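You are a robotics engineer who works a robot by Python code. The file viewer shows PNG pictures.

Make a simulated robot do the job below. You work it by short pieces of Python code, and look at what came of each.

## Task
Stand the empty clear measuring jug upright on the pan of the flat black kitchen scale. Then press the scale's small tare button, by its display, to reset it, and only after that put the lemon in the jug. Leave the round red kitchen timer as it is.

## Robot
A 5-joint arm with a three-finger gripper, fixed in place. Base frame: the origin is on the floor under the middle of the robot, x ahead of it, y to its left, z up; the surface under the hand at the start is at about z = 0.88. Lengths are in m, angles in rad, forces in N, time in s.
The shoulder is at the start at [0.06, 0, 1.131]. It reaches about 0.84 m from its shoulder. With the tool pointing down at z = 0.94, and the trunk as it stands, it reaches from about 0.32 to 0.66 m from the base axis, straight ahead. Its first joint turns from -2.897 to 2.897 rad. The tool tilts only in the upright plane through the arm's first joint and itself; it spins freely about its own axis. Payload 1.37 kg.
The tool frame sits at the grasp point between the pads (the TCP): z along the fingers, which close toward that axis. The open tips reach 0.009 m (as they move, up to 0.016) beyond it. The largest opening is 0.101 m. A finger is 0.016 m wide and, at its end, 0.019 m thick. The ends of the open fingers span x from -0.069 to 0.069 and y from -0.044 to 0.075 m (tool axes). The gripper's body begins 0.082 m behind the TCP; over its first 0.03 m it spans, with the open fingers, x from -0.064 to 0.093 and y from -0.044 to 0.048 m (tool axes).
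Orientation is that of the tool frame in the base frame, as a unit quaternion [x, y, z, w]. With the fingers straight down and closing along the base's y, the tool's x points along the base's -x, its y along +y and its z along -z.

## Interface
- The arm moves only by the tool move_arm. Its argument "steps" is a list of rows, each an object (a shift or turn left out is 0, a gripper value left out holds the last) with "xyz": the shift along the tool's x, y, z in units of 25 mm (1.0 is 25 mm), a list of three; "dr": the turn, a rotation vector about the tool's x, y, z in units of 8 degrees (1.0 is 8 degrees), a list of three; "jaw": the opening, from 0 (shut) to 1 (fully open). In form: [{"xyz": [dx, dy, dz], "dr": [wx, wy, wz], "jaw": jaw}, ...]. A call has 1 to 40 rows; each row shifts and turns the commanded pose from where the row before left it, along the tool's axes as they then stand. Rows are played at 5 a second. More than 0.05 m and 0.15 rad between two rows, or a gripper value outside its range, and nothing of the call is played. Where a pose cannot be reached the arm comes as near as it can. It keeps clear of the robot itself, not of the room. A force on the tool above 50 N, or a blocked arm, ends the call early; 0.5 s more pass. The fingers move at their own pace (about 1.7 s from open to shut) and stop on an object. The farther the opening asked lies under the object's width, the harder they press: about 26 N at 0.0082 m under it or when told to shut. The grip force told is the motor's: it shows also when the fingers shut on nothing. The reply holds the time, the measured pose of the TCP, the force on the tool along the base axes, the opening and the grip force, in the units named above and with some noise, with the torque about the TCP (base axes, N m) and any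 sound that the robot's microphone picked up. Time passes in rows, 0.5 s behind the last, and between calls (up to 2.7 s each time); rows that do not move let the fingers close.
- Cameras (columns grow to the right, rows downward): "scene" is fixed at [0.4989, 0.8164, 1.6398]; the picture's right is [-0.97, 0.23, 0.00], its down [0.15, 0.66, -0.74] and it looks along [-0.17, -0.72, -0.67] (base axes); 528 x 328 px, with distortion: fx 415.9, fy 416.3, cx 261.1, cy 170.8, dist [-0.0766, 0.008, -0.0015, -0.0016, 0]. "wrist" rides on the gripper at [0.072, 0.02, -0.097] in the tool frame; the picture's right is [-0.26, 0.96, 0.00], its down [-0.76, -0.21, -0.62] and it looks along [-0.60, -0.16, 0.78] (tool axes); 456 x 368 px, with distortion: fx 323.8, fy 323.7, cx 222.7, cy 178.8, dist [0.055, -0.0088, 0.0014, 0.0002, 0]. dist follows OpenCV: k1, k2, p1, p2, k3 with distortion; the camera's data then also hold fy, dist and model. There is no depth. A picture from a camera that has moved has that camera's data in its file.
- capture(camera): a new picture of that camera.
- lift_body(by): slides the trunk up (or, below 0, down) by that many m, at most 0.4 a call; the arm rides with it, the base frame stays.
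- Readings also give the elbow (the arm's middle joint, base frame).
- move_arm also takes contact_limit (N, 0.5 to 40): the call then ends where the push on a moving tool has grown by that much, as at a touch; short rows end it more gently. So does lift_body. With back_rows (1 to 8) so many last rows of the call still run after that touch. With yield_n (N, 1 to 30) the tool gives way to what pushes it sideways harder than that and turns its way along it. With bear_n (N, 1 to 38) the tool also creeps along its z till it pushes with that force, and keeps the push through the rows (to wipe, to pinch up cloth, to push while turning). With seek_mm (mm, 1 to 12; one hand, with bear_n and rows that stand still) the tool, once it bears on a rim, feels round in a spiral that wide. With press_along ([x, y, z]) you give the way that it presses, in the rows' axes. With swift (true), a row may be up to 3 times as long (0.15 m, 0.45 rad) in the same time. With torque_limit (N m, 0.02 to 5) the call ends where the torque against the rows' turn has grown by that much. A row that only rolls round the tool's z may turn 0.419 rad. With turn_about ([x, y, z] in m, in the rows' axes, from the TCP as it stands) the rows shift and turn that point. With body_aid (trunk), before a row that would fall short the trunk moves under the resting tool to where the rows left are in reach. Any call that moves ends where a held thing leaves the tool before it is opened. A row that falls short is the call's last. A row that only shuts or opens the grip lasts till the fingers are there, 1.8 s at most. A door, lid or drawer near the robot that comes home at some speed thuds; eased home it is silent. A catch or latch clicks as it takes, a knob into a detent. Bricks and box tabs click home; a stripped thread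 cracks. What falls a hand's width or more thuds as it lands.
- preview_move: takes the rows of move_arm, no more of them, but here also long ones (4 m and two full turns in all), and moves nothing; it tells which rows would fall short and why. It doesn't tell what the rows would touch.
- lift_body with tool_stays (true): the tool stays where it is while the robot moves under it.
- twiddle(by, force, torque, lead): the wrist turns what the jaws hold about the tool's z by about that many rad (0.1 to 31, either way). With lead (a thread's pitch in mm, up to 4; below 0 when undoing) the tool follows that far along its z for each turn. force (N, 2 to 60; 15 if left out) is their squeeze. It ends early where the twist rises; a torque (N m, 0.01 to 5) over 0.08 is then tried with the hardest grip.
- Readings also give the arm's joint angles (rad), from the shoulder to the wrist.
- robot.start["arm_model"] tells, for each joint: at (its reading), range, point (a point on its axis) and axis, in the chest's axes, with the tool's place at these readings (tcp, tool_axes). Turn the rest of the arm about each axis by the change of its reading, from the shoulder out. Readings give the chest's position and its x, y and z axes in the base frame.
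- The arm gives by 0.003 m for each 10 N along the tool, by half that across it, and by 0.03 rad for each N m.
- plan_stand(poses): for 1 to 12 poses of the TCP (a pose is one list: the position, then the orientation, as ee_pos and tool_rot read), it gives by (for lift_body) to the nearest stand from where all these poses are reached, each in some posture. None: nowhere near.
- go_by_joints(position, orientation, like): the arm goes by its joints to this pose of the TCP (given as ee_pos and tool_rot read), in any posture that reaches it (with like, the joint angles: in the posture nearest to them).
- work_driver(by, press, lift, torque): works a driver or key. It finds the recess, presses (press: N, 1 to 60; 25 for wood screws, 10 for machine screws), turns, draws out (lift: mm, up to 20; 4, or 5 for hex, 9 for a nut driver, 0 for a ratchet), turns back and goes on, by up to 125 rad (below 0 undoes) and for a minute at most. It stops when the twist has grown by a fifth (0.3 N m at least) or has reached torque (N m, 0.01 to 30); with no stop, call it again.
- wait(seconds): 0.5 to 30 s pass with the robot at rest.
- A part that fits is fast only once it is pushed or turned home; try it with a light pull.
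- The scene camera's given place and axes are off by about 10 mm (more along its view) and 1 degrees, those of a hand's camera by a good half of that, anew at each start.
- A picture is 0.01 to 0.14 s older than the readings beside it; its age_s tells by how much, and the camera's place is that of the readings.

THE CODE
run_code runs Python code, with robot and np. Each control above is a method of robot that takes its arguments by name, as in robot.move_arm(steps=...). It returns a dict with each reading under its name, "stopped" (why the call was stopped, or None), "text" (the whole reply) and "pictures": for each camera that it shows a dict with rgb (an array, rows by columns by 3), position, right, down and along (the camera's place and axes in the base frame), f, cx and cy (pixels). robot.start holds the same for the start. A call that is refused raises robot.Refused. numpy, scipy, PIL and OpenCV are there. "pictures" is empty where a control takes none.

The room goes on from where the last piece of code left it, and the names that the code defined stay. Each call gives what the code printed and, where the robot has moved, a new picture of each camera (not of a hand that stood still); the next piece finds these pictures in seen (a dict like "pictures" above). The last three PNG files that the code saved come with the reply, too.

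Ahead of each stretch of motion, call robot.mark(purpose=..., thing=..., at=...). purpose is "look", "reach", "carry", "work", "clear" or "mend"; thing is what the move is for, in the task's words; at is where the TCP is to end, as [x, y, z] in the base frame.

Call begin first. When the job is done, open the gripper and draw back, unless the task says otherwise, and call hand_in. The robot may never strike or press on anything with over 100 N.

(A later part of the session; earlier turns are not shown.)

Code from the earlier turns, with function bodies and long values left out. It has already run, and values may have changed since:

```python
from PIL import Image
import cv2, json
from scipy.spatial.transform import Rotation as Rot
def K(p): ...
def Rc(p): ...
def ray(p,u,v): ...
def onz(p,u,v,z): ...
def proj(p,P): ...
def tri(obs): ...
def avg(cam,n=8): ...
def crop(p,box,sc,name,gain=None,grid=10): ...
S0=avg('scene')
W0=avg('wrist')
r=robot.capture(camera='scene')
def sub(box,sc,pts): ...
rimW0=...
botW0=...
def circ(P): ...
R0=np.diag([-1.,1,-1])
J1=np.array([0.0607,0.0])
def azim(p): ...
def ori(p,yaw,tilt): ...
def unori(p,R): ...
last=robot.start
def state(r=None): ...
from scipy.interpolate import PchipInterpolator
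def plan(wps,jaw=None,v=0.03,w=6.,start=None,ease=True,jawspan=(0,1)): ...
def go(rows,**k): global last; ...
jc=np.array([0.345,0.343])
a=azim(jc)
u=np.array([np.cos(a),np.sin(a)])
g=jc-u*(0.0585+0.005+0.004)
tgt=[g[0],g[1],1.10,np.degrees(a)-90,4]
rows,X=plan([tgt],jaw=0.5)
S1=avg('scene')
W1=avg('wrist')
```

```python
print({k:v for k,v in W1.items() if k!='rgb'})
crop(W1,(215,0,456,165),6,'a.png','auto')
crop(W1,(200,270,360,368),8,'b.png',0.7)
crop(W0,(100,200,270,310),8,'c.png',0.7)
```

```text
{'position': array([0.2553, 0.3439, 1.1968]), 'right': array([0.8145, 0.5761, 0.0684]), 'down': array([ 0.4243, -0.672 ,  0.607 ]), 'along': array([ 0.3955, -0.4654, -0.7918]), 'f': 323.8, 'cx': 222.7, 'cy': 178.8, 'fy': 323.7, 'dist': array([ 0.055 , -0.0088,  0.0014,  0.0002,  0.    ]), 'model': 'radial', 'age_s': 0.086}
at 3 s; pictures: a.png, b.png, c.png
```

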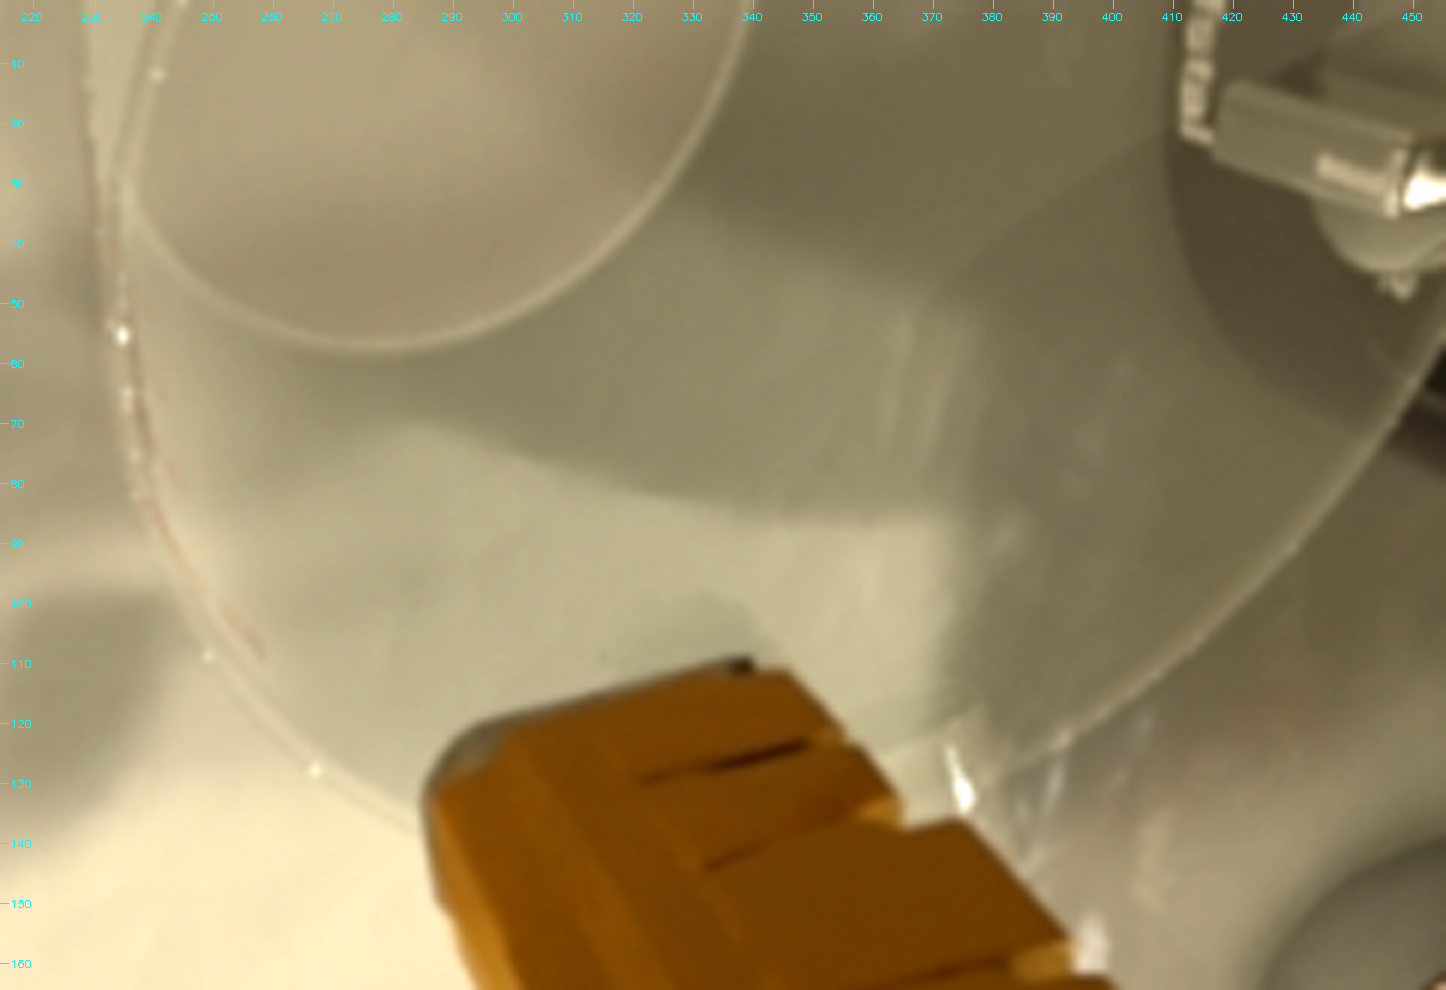

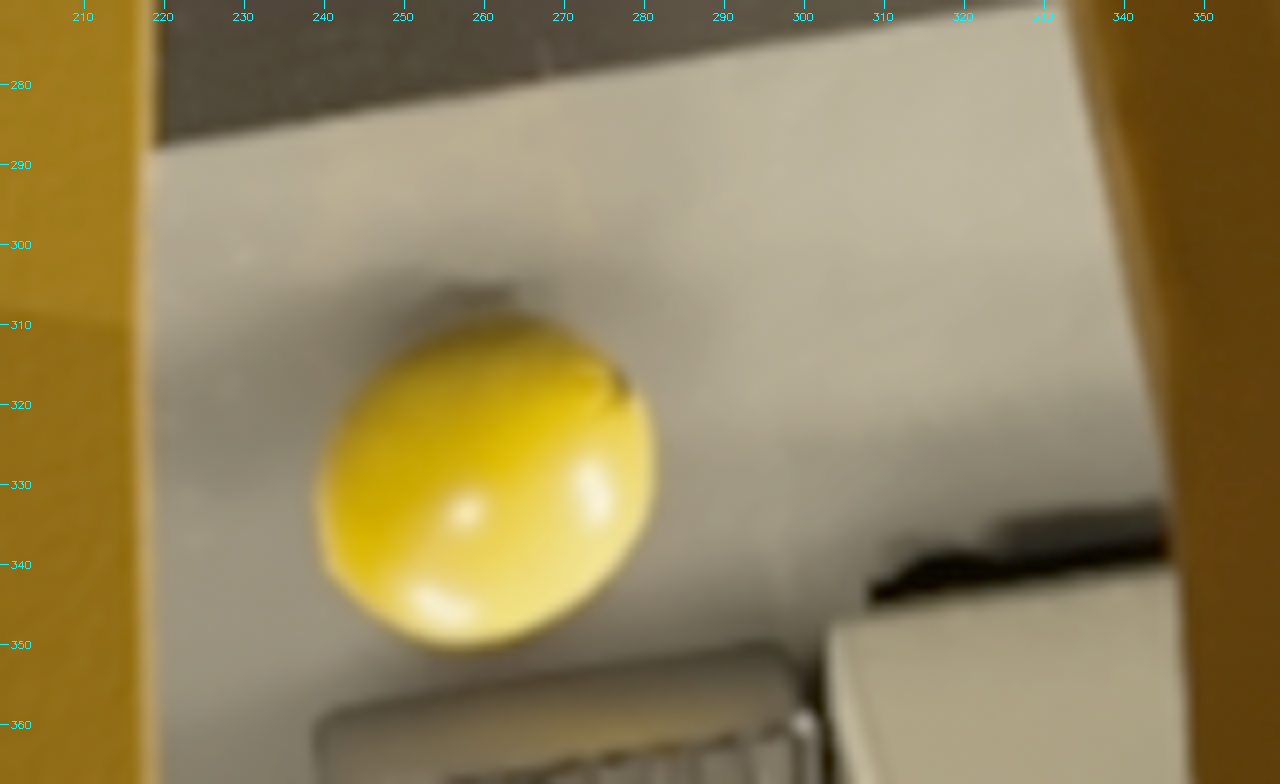

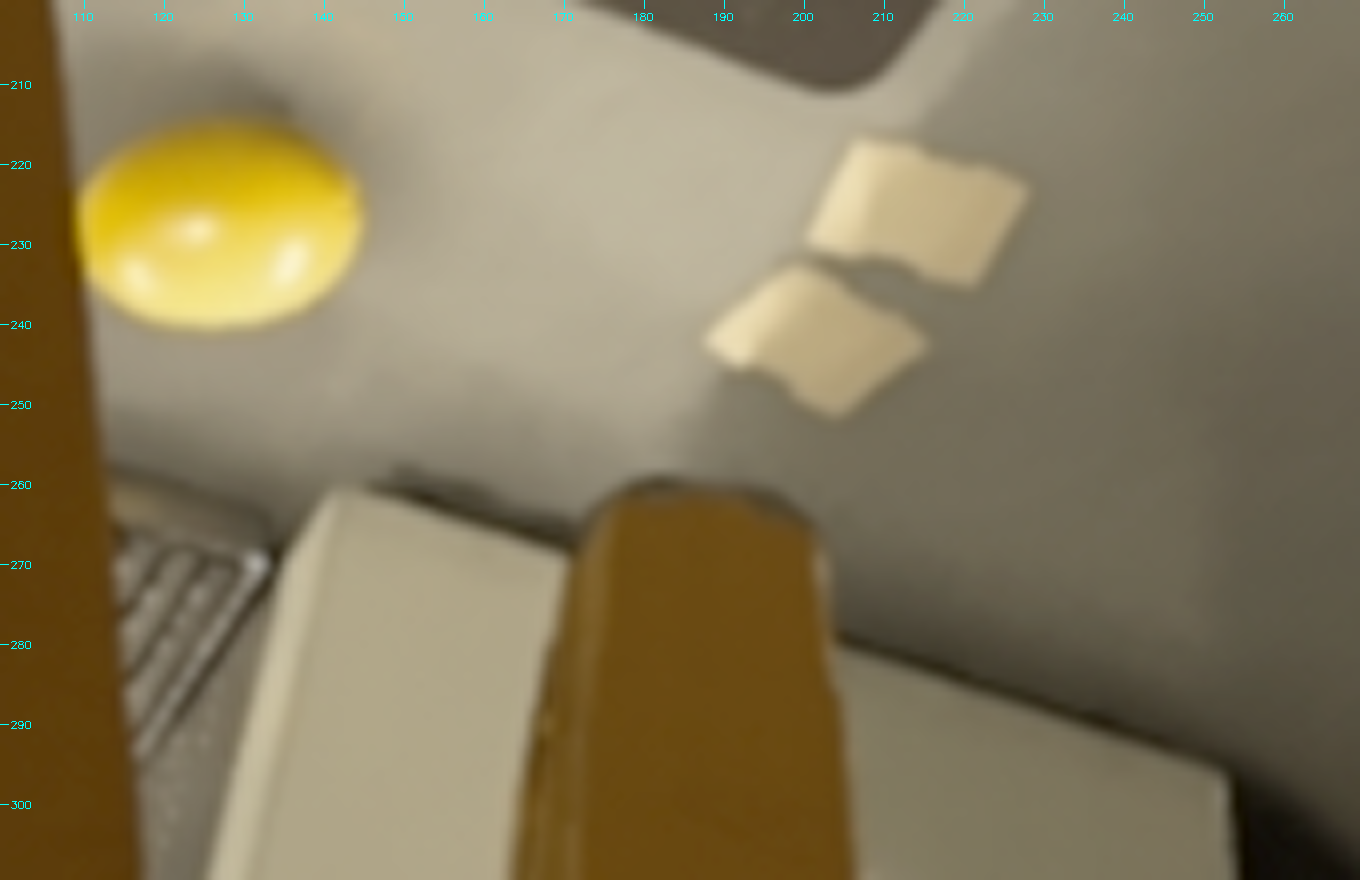

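```python
from scipy.optimize import least_squares
rimW1=sub((215,0),6,[(182,3),(157,74),(130,180),(122,334),(128,395),(140,490),(209,655),(315,769),(400,822),(1063,740),(1155,675),(1292,547),(1370,450),(1440,335)])
botW1=sub((215,0),6,[(150,235),(200,290),(280,332),(370,347),(470,332),(560,290),(650,210),(710,110),(742,15)])
botS=sub((225,185),8,[(220,670),(245,600),(300,560),(400,538),(500,560),(560,610),(585,690),(565,750),(515,795),(440,825),(348,818),(280,775),(247,737)])
rimS=sub((225,185),8,[(220,450),(283,508),(350,532),(440,542),(530,535),(600,508),(660,470)])
print('bot',circ([onz(W1,u,v,.884) for u,v in botW1]))
for z in(1.0,1.02,1.03,1.04): print(z,circ([onz(W1,u,v,z) for u,v in rimW1]))
def corr(p,e):
    q=dict(p);R=Rc(p);q['position']=np.array(p['position'])+R@e[:3];R2=R@Rot.from_rotvec(e[3:]).as_matrix()
    q['right'],q['down'],q['along']=R2.T;return q
views={'W0':W0,'W1':W1,'S':S0}
pts={'lemon':[('W0',126.9,227.3),('W1',260.2,329.6),('S',132.5,158.3)],
 'tray':[('W0',131.5,270),('W1',300,359.7)],
 'appl':[('W0',142,260.5),('W1',303.6,347.3),('S',83.3,163.5)],
 'p1':[('W0',214.3,226),('S',101.6,221)],'p2':[('W0',201.8,242),('S',83.3,209.6)],
 'timer':[('S',134.6,273),('W0',298,199)],
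 'btn':[('W0',127,171.5),('S',186.7,169)]}
circs={'rim':[('W0',rimW0),('W1',rimW1),('S',rimS)],'bot':[('W0',botW0),('W1',botW1),('S',botS)]}
def T(r): return np.array(r['ee_pos']),Rot.from_quat(r['tool_rot']).as_matrix()
r0=robot.start;r1=last
def tip(r,ang,rad,z): p,R=T(r);return p+R@np.array([rad*np.cos(np.radians(ang)),rad*np.sin(np.radians(ang)),z])
known=[('S',tip(r0,210,.066,.005),(296.5,53.5),2),('S',tip(r0,90,.066,.005),(357.5,80),2)]
def res(x,show=False):
    V={k:corr(p,x[6:12] if k[0]=='S' else x[:6]) for k,p in views.items()}
    cx,cy,zb,rb,zr,rr=x[12:18];out=[]
    out+=list(x[:3]/.004)+list(x[3:6]/.007)+list(x[6:9]/.01)+list(x[9:12]/.014)+[(zb-.883)/.004]
    for n,(z,r) in dict(rim=(zr,rr),bot=(zb,rb)).items():
        for k,P in circs[n]:
            for u,v in P:
                X=onz(V[k],u,v,z);D=np.linalg.norm(X-V[k]['position'])
                out.append((np.hypot(X[0]-cx,X[1]-cy)-r)/D*V[k]['f']/1.)
    for n,o in pts.items():
        X,_=tri([(V[k],u,v) for k,u,v in o]);e=np.concatenate([proj(V[k],X)[0]-(u,v) for k,u,v in o]);out+=list(e/.8)
        if show:print(n,X,e)
    for k,X,uv,s in known:
        e=proj(V[k],X)[0]-uv;out+=list(e/s)
        if show:print('known',e)
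    return np.array(out)
x0=np.r_[np.zeros(12),.345,.344,.883,.05,1.028,.0586]
f=least_squares(res,x0,x_scale=.01);res(f.x,True);print(f.x,f.cost);print(np.sqrt(np.diag(np.linalg.inv(f.jac.T@f.jac))))
```

```text
bot (array([0.3446, 0.3462]), np.float64(0.04790528650666984), np.float64(0.0003158973752386317))
1.0 (array([0.3598, 0.3483]), np.float64(0.06747095210693838), np.float64(0.0001965096412658088))
1.02 (array([0.3491, 0.3479]), np.float64(0.060614148031029325), np.float64(0.00017653914926725554))
1.03 (array([0.3438, 0.3476]), np.float64(0.057185745993071344), np.float64(0.00016655390326797344))
1.04 (array([0.3385, 0.3474]), np.float64(0.05375734395511895), np.float64(0.00015656865726869072))
lemon [ 0.6307 -0.0469  0.9134] [ 0.5459 -0.0443 -0.762   0.0276 -0.1933 -0.1251]
tray [ 0.7896 -0.113   0.9022] [ 0.2063  0.1456 -0.405  -0.0978]
appl [ 0.7618 -0.0718  0.901 ] [ 0.2712 -0.1866 -0.0398 -0.8469 -0.1821 -0.7573]
p1 [0.7109 0.1314 0.8844] [-0.0879  0.1805  0.1251  0.184 ]
p2 [0.7553 0.0862 0.8858] [-0.076   0.1494  0.1004  0.1646]
timer [0.6293 0.3303 0.9367] [ 0.163   0.1808 -0.0895  0.2048]
btn [0.4949 0.0142 0.9021] [-0.0477  0.066   0.0277  0.0685]
known [0.4652 0.06  ]
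known [-3.1807  1.7305]
[-0.0026 -0.0023  0.0041  0.0023  0.0077  0.0075 -0.0066  0.0065 -0.009
 -0.0125  0.0194 -0.0066  0.3451  0.3477  0.8813  0.0483  1.0228  0.0587] 29.1871748890543
[0.0018 0.0021 0.0023 0.0034 0.0044 0.0051 0.0053 0.0046 0.0046 0.0053
 0.0064 0.0056 0.0015 0.0015 0.003  0.0004 0.0024 0.0005]
at 3 s; pictures: none, as the robot has not moved
```

```python
EW=f.x[:6].copy();ES=f.x[6:12].copy()
def toolcam(p,r):
    P,R=T(r);q=dict(p);q['position']=R.T@(p['position']-P)
    for k in('right','down','along'):q[k]=R.T@p[k]
    return q
def onplane(p,u,v,n,d):
    o,dd=ray(p,u,v);n=np.array(n,float);return o+dd*(d-n@o)/(n@dd)
for e in (np.zeros(6),EW):
    C=toolcam(corr(W1,e),r1);print(C['position'])
    for uv in[(286,133),(291,153),(327,237),(343,300),(349,366)]: print(uv,onplane(C,*uv,[1,0,0],-.006))
    for uv in[(288,132),(296,160),(326,200),(345,111),(339,110)]: print(uv,onplane(C,*uv,[1,0,0],.006))
    t=np.array([-np.sin(np.radians(210)),np.cos(np.radians(210)),0])
    for uv in[(204,207),(202,244),(199,308),(196,366)]: print('far',uv,onplane(C,*uv,t,0))
crop(W1,(100,40,400,368),4,'a.png',0.5,grid=20)
crop(S1,(255,100,365,205),10,'b.png',0.7)
```

```text
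[ 0.0735  0.0188 -0.0958]
(286, 133) [-0.006   0.0264  0.032 ]
(291, 153) [-0.006   0.0261  0.016 ]
(327, 237) [-0.006   0.0292 -0.0302]
(343, 300) [-0.006   0.028  -0.0504]
(349, 366) [-0.006   0.0249 -0.065 ]
(288, 132) [0.006  0.0261 0.0131]
(296, 160) [ 0.006   0.0259 -0.0055]
(326, 200) [ 0.006   0.0306 -0.027 ]
(345, 111) [0.006  0.0487 0.0186]
(339, 110) [0.006  0.047  0.0203]
far (204, 207) [-0.0392 -0.0226  0.0311]
far (202, 244) [-0.0379 -0.0219  0.0044]
far (199, 308) [-0.0353 -0.0204 -0.029 ]
far (196, 366) [-0.0341 -0.0197 -0.0496]
[ 0.0735  0.0161 -0.0911]
(286, 133) [-0.006   0.025   0.0364]
(291, 153) [-0.006   0.0245  0.0204]
(327, 237) [-0.006   0.027  -0.0257]
(343, 300) [-0.006   0.0256 -0.0459]
(349, 366) [-0.006   0.0224 -0.0605]
(288, 132) [0.006  0.0245 0.0175]
(296, 160) [ 0.006   0.0241 -0.0011]
(326, 200) [ 0.006   0.0285 -0.0226]
(345, 111) [0.006  0.0471 0.0227]
(339, 110) [0.006  0.0453 0.0245]
far (204, 207) [-0.046  -0.0265  0.0437]
far (202, 244) [-0.046  -0.0265  0.0168]
far (199, 308) [-0.045 -0.026 -0.018]
far (196, 366) [-0.0447 -0.0258 -0.0399]
at 3 s; pictures: a.png, b.png
```

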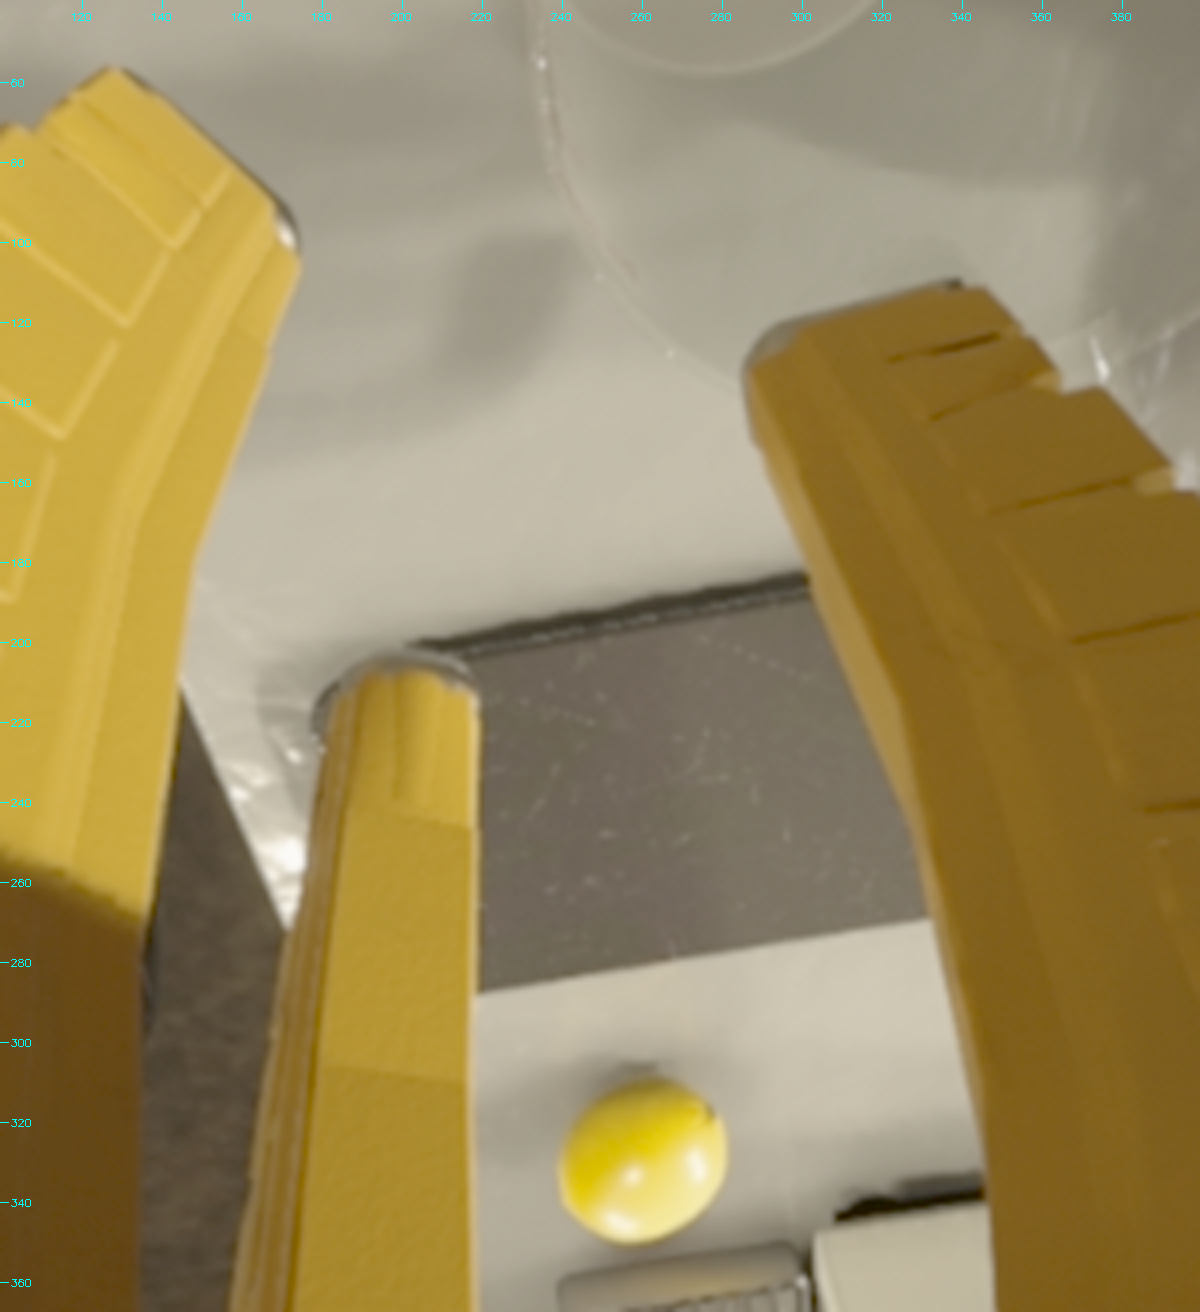

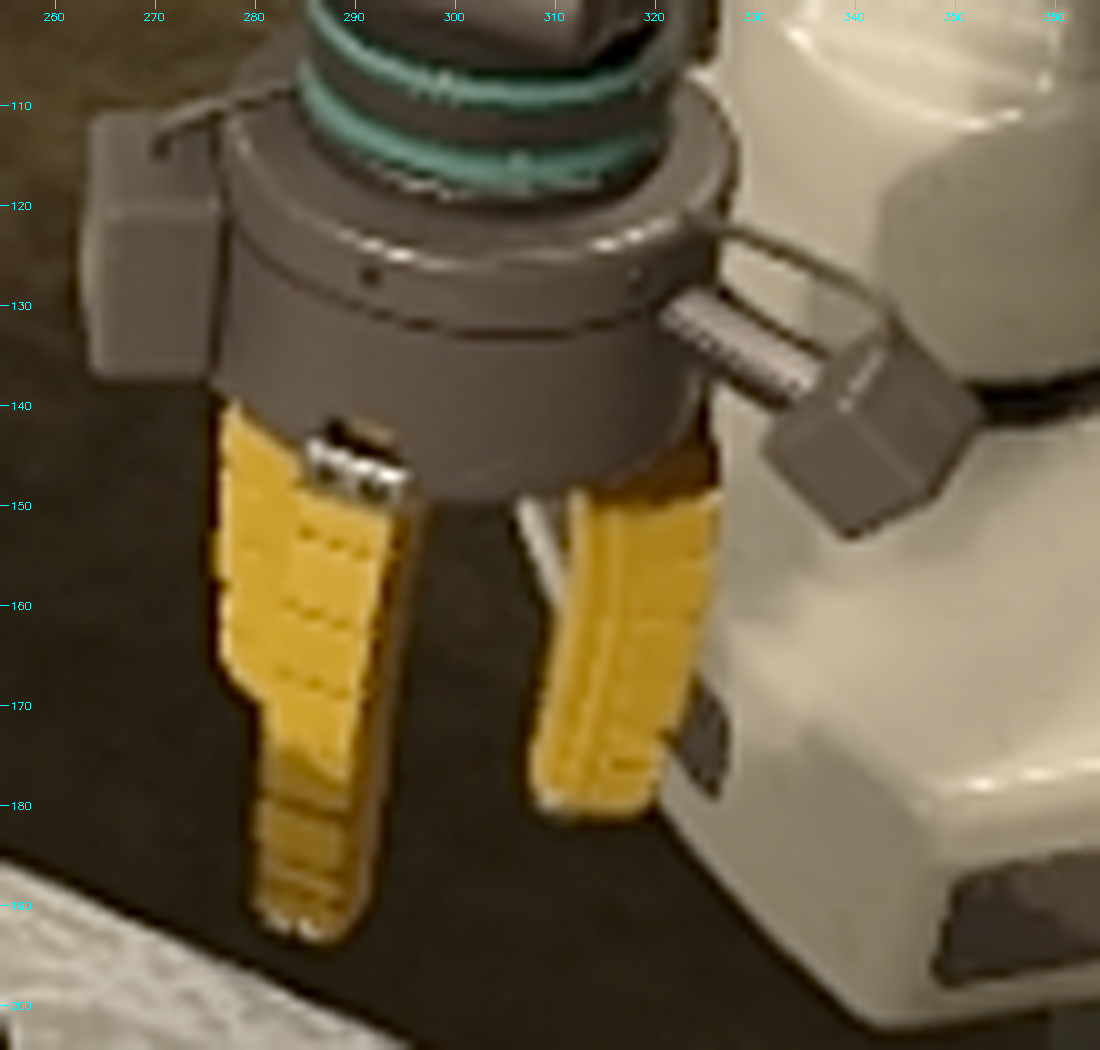

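```python
jc=np.array([0.345,0.3475]); a=azim(jc); u=np.array([np.cos(a),np.sin(a)]); yw=np.degrees(a)-90
w1=[*(jc-u*0.0665),1.04,yw,12]; w2=[*(jc-u*0.0575),0.960,yw,16]
rows,X=plan([w1,w2],v=0.018,w=3)
print(X); pv=robot.preview_move(steps=rows)['text'];print(pv)
if 'every row' in pv:
    robot.mark(purpose='reach',thing='clear measuring jug',at=[float(x) for x in w2[:3]])
    r2=go(rows)
    S2=avg('scene');W2=avg('wrist')
    def drawjug(p,box,sc,name,c,R=np.eye(3),gain=0.7,h=.1415):
        a=crop(p,box,sc,None,gain,grid=20);t=np.linspace(0,2*np.pi,48,endpoint=False)
        for z,r in((0,.0483),(h,.0587)):
            P=np.c_[r*np.cos(t),r*np.sin(t),z+0*t]@R.T+c
            P=P[(P-p['position'])@p['along']>.02]
            for q in proj(p,P):
                if abs(q).max()<2000: cv2.circle(a,(int((q[0]-box[0]+.5)*sc),int((q[1]-box[1]+.5)*sc)),2,(255,0,0),-1)
        Image.fromarray(a).save(name)
    drawjug(corr(W2,EW),(0,0,456,368),3,'a.png',np.array([.3451,.3477,.8813]))
    drawjug(corr(S2,ES),(200,100,400,328),5,'b.png',np.array([.3451,.3477,.8813]))
```

```text
[[  0.3048   0.2878   1.1002 -39.4018   4.1044]
 [  0.3044   0.2887   1.0944 -39.3859   5.0638]
 [  0.3037   0.2905   1.0827 -39.3546   6.9107]
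 [  0.3031   0.293    1.0652 -39.3143   9.3919]
 [  0.3029   0.2952   1.0477 -39.2904  11.3513]
 [  0.303    0.2971   1.0302 -39.2876  12.7182]
 [  0.3036   0.2988   1.0127 -39.2876  13.9329]
 [  0.3048   0.3004   0.9951 -39.2876  14.9596]
 [  0.3065   0.3018   0.9776 -39.2876  15.6859]
 [  0.3079   0.3026   0.9659 -39.2876  15.948 ]
 [  0.3086   0.303    0.96   -39.2876  16.    ]]
every row is in reach
clock: 5.4
ee_pos: [0.3088, 0.3037, 0.9583]
tool_rot: [0.336, 0.932, 0.131, 0.047]
contact_force: [-0.2, 0.0, 0.1]
moment: [0.0, 0.01, 0.03]
opening: 0.0493
grip_force: 3.3
joint angles: [-0.881, 0.487, 0.0, 2.241, 0.0, 0.134, 1.573]
elbow: [0.1782, 0.1466, 1.4111]
joints allow a turn about the tool's z of: [1.396, -4.538]
trunk travel left (down, up): [-0.53, 0.06]
chest position: [0.0002, 0.0016, 1.1316]
chest axes: [[1.0, 0.0, 0.0004], [0.0, 1.0, -0.0015], [-0.0004, 0.0015, 1.0]]
state [  0.3088   0.3037   0.9583 -39.6378  15.993 ]
at 5 s; pictures: scene, wrist, a.png, b.png
```

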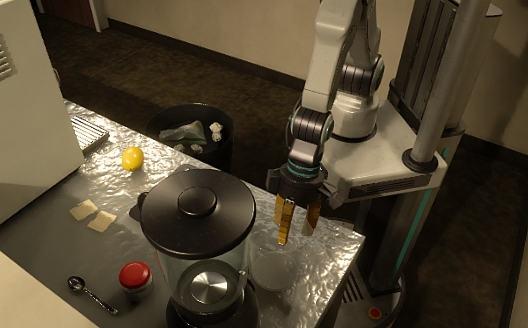

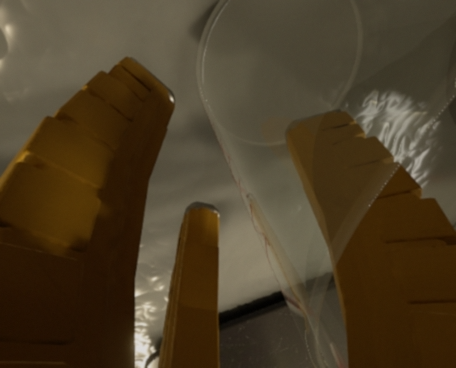

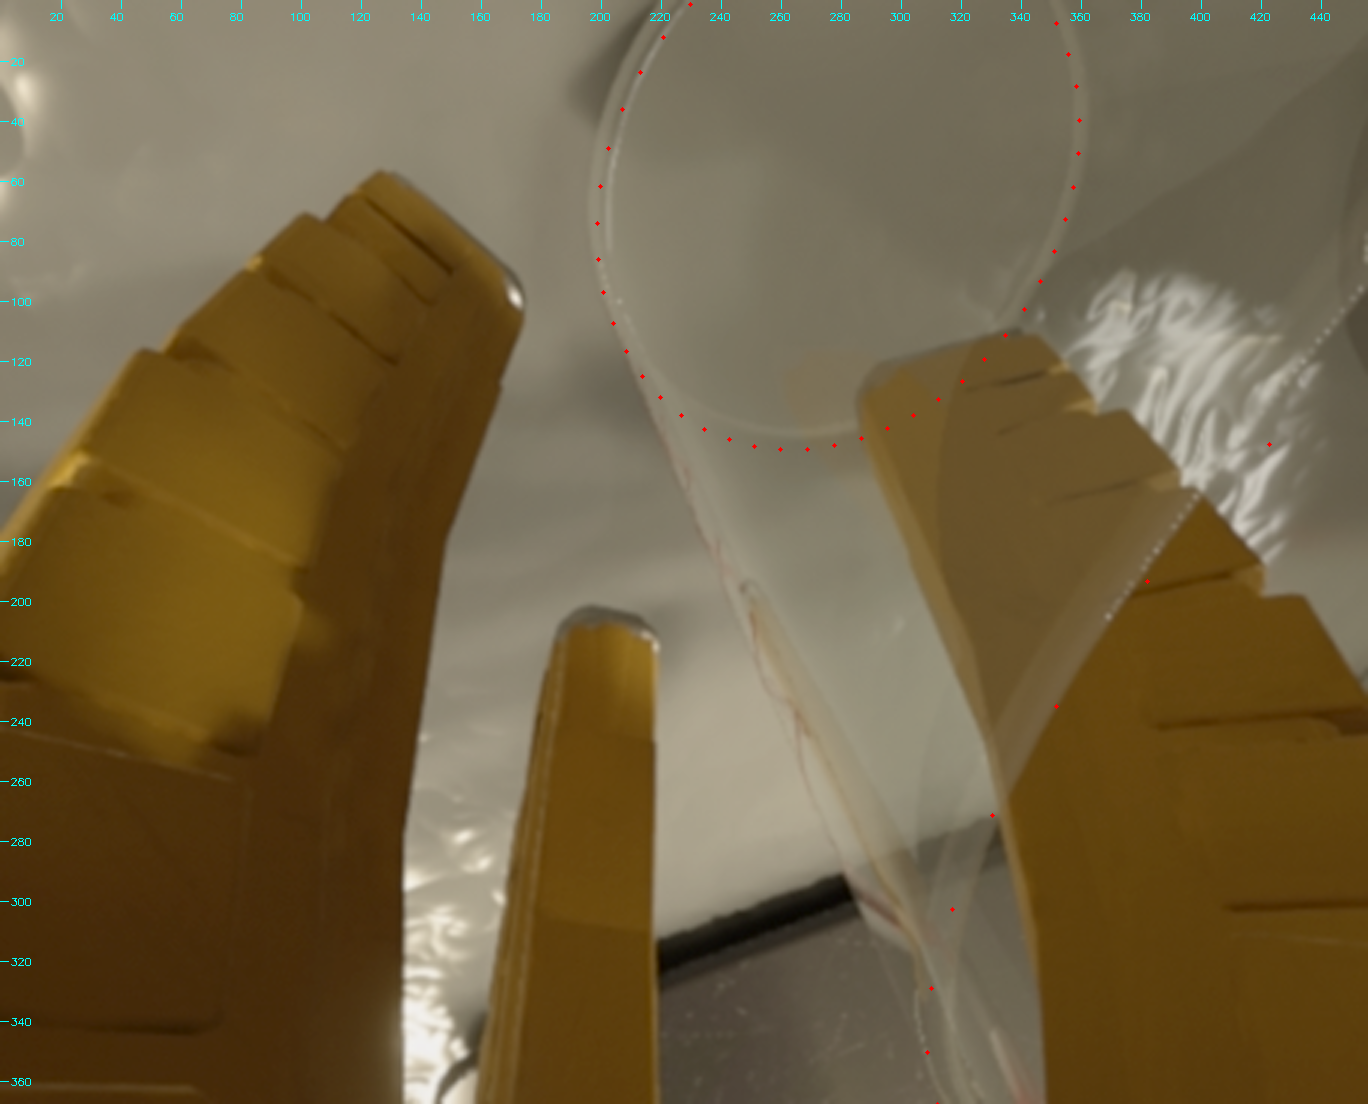

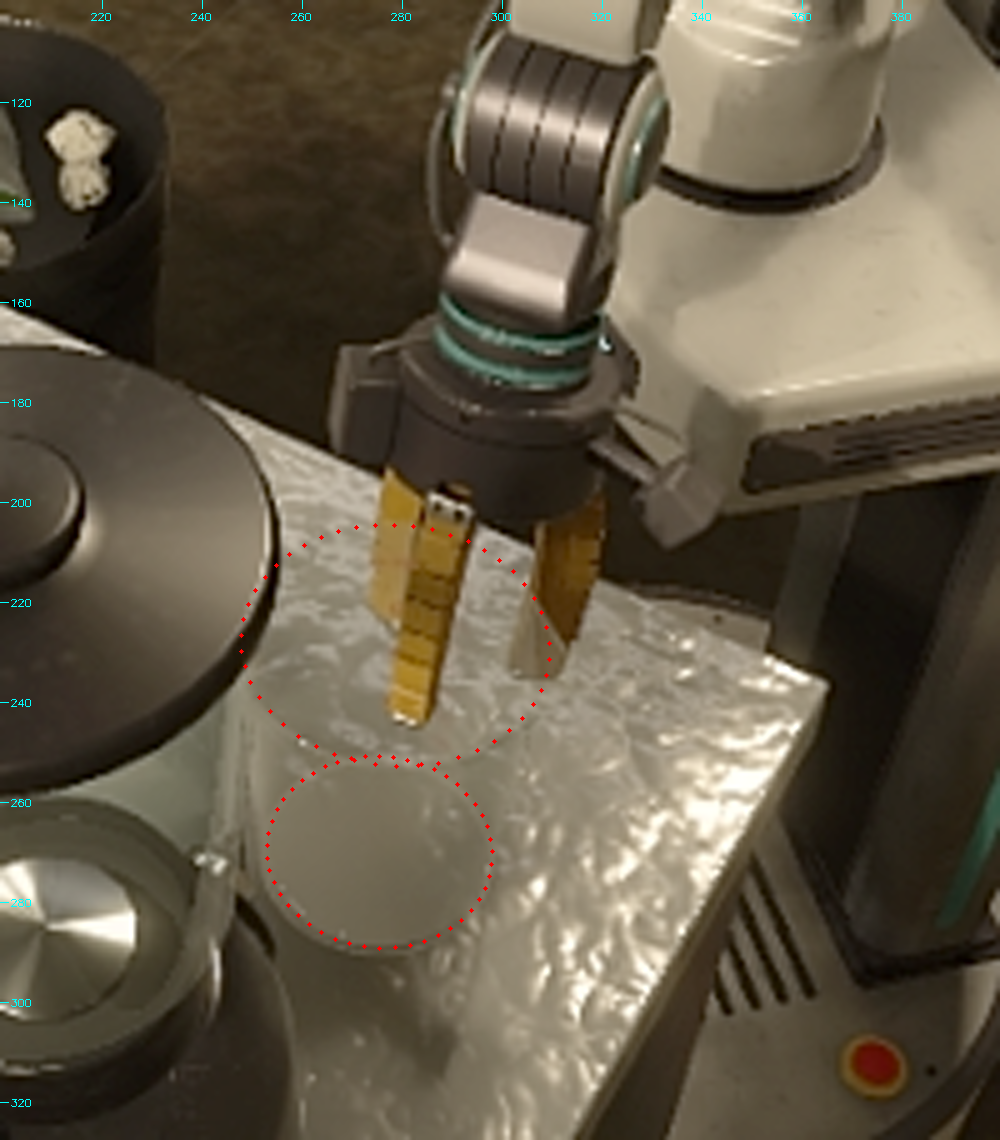

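```python
r3=go([{'jaw':0.0},{},{}])
S3=avg('scene');W3=avg('wrist')
drawjug(corr(W3,EW),(0,0,456,368),3,'a.png',np.array([.3451,.3477,.8813]))
drawjug(corr(S3,ES),(200,100,400,328),5,'b.png',np.array([.3451,.3477,.8813]))
```

```text
clock: 7.2
ee_pos: [0.3081, 0.3041, 0.9601]
tool_rot: [0.336, 0.932, 0.129, 0.046]
contact_force: [0.2, -0.6, 1.5]
mean force: [0.03, -0.21, 0.68]
moment: [-0.05, 0.07, 0.02]
opening: 0.0013
grip_force: 26.1
joint angles: [-0.883, 0.489, 0.0, 2.234, 0.0, 0.143, 1.573]
elbow: [0.1782, 0.1466, 1.4111]
joints allow a turn about the tool's z of: [1.396, -4.538]
trunk travel left (down, up): [-0.53, 0.06]
chest position: [0.0001, 0.0014, 1.1316]
chest axes: [[1.0, 0.0, 0.0005], [0.0, 1.0, -0.0014], [-0.0005, 0.0014, 1.0]]
state [  0.3081   0.3041   0.9601 -39.638   15.7411]
at 7 s; pictures: scene, wrist, a.png, b.png
```

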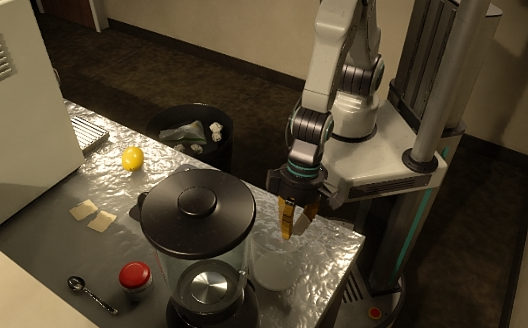

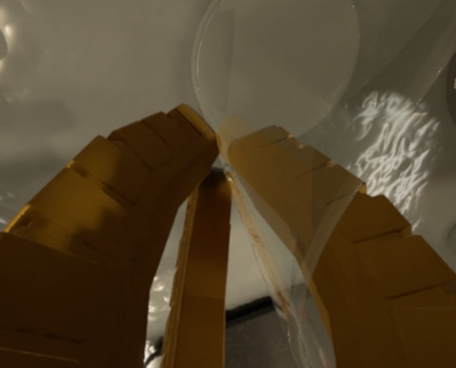

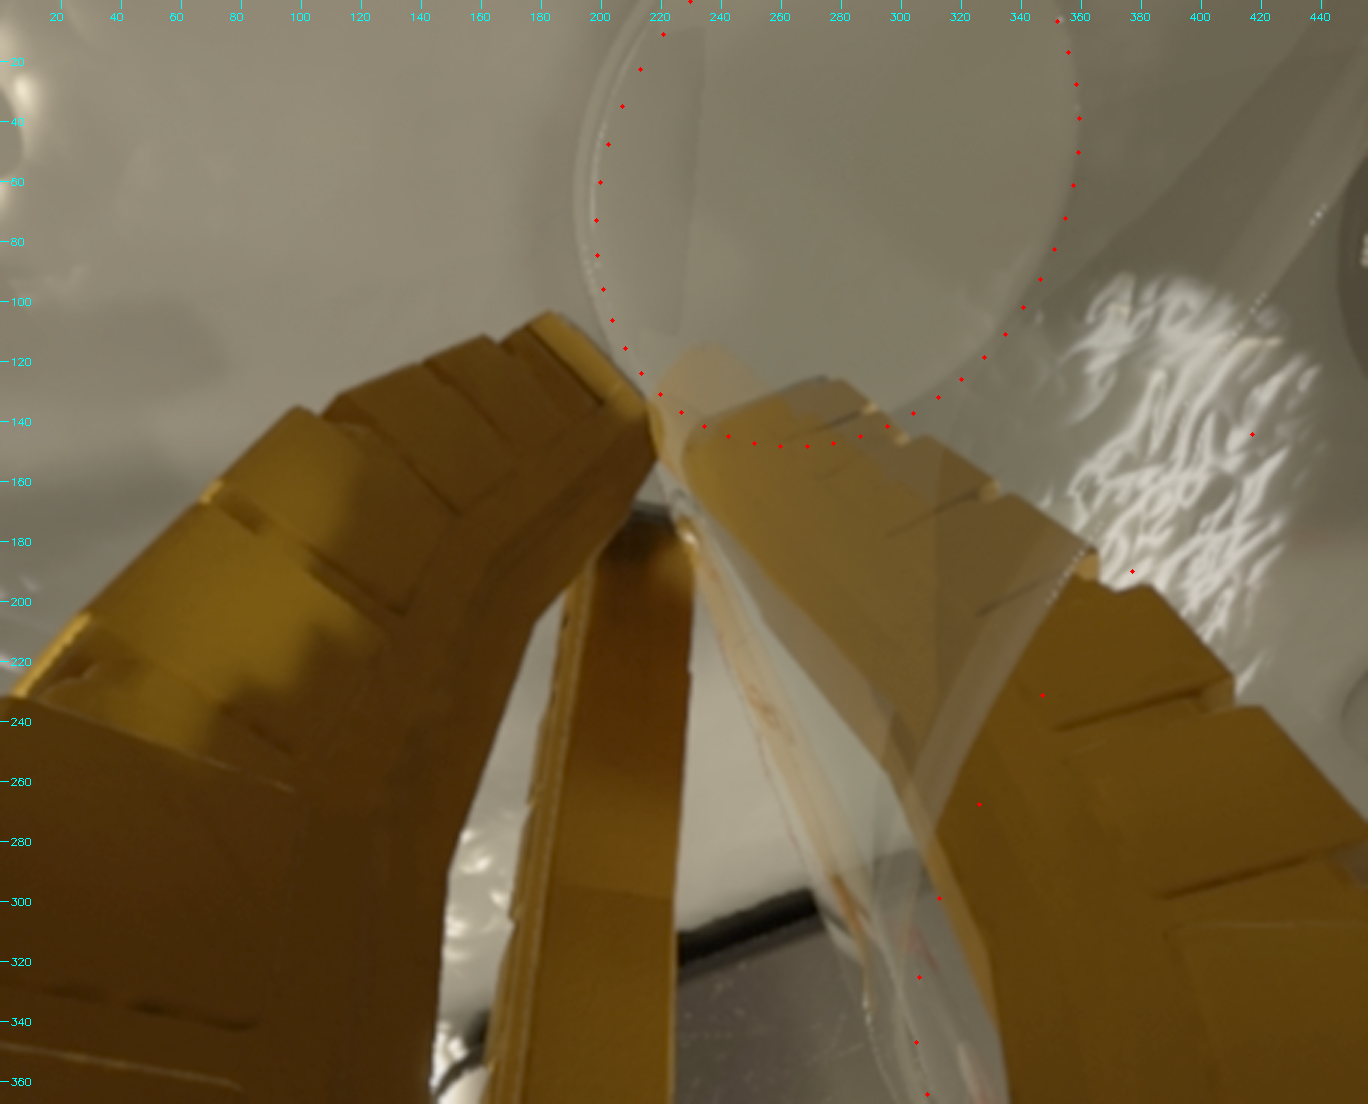

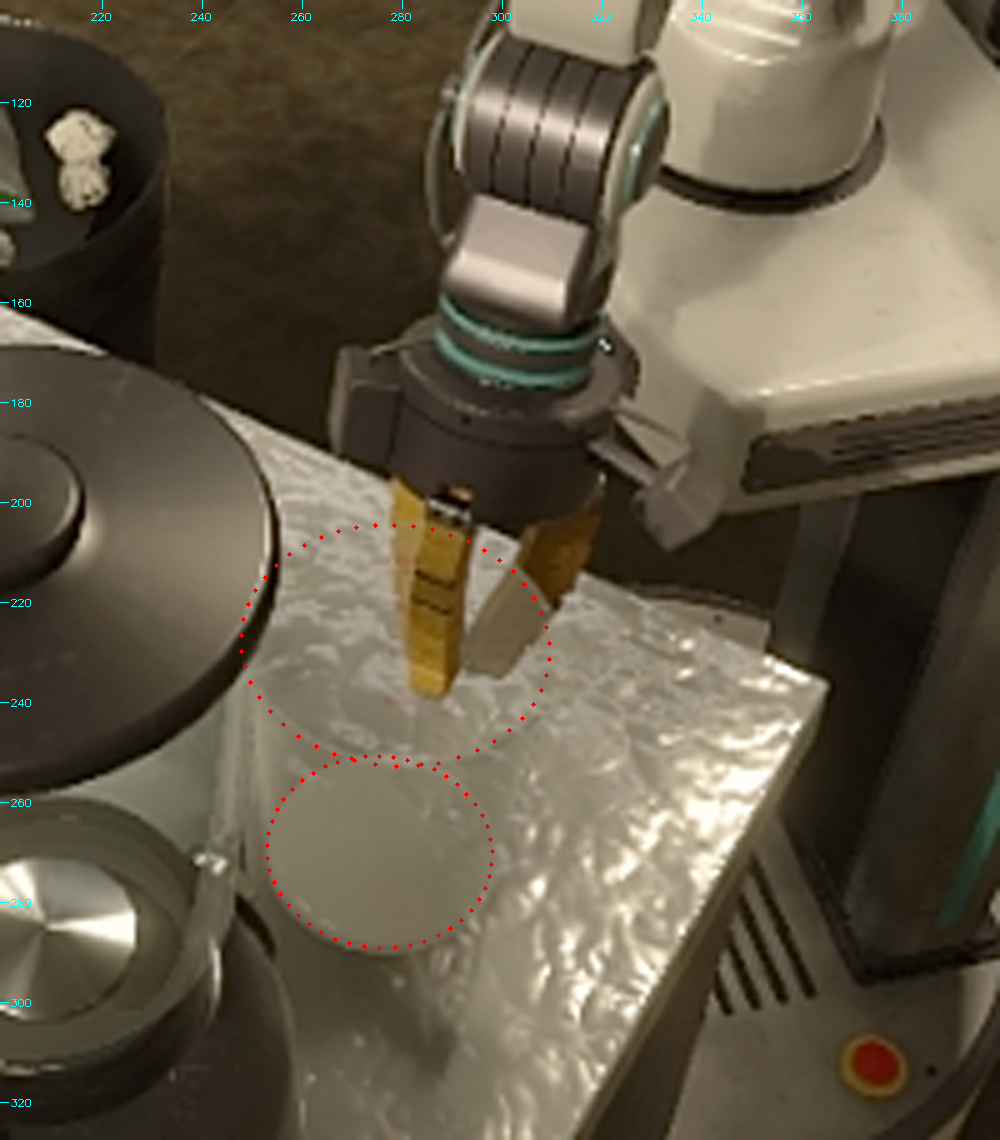

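```python
Wc=corr(W0,EW)
for n,(u_,v_) in [('sc1',(142,110)),('sc2',(246,160)),('sc3',(207,214)),('sc4',(112,176)),('btn',(127,171.5)),('disp',(137.5,150)),('d1',(137,135.5)),('d2',(150,141.5)),('d3',(138.5,165.5)),('d4',(125.5,159.5))]: print(n,onz(Wc,u_,v_,.9))
p=np.array([0.315,0.292,1.025]); tgt=[*p,np.degrees(azim(p))-90.4,15.8]
rows,X=plan([tgt],v=0.016,w=3)
robot.mark(purpose='carry',thing='clear measuring jug',at=[0.478,0.12,0.98])
r4=go(rows+[{},{}])
S4=avg('scene');W4=avg('wrist')
P3,R3=T(r3);P4,R4=T(r4)
c4=P4+R4@R3.T@(np.array([.3451,.3477,.8813])-P3)
drawjug(corr(W4,EW),(0,0,456,368),3,'a.png',c4,R4@R3.T)
drawjug(corr(S4,ES),(200,100,400,328),5,'b.png',c4,R4@R3.T)
```

```text
sc1 [0.3807 0.0972 0.9   ]
sc2 [0.5334 0.2483 0.9   ]
sc3 [0.6532 0.1316 0.9   ]
sc4 [ 0.4983 -0.0205  0.9   ]
btn [0.4961 0.0132 0.9   ]
disp [0.4547 0.0547 0.9   ]
d1 [0.4253 0.0672 0.9   ]
d2 [0.4436 0.0849 0.9   ]
d3 [0.4887 0.0412 0.9   ]
d4 [0.4687 0.0232 0.9   ]
clock: 9.3
ee_pos: [0.3125, 0.2921, 1.0254]
tool_rot: [0.352, 0.926, 0.129, 0.048]
contact_force: [-0.1, -0.3, -1.5]
mean force: [-0.39, 0.04, -1.17]
moment: [-0.08, 0.07, -0.02]
opening: 0.0004
grip_force: 26.0
joint angles: [-0.855, 0.309, 0.0, 2.192, 0.0, 0.363, 1.581]
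elbow: [0.1458, 0.1052, 1.4432]
joints allow a turn about the tool's z of: [1.396, -4.538]
trunk travel left (down, up): [-0.53, 0.06]
chest position: [0.0002, 0.0015, 1.1316]
chest axes: [[1.0, 0.0, 0.0005], [0.0, 1.0, -0.0014], [-0.0005, 0.0014, 1.0]]
state [  0.3125   0.2921   1.0254 -41.6091  15.8196]
at 9 s; pictures: scene, wrist, a.png, b.png
```

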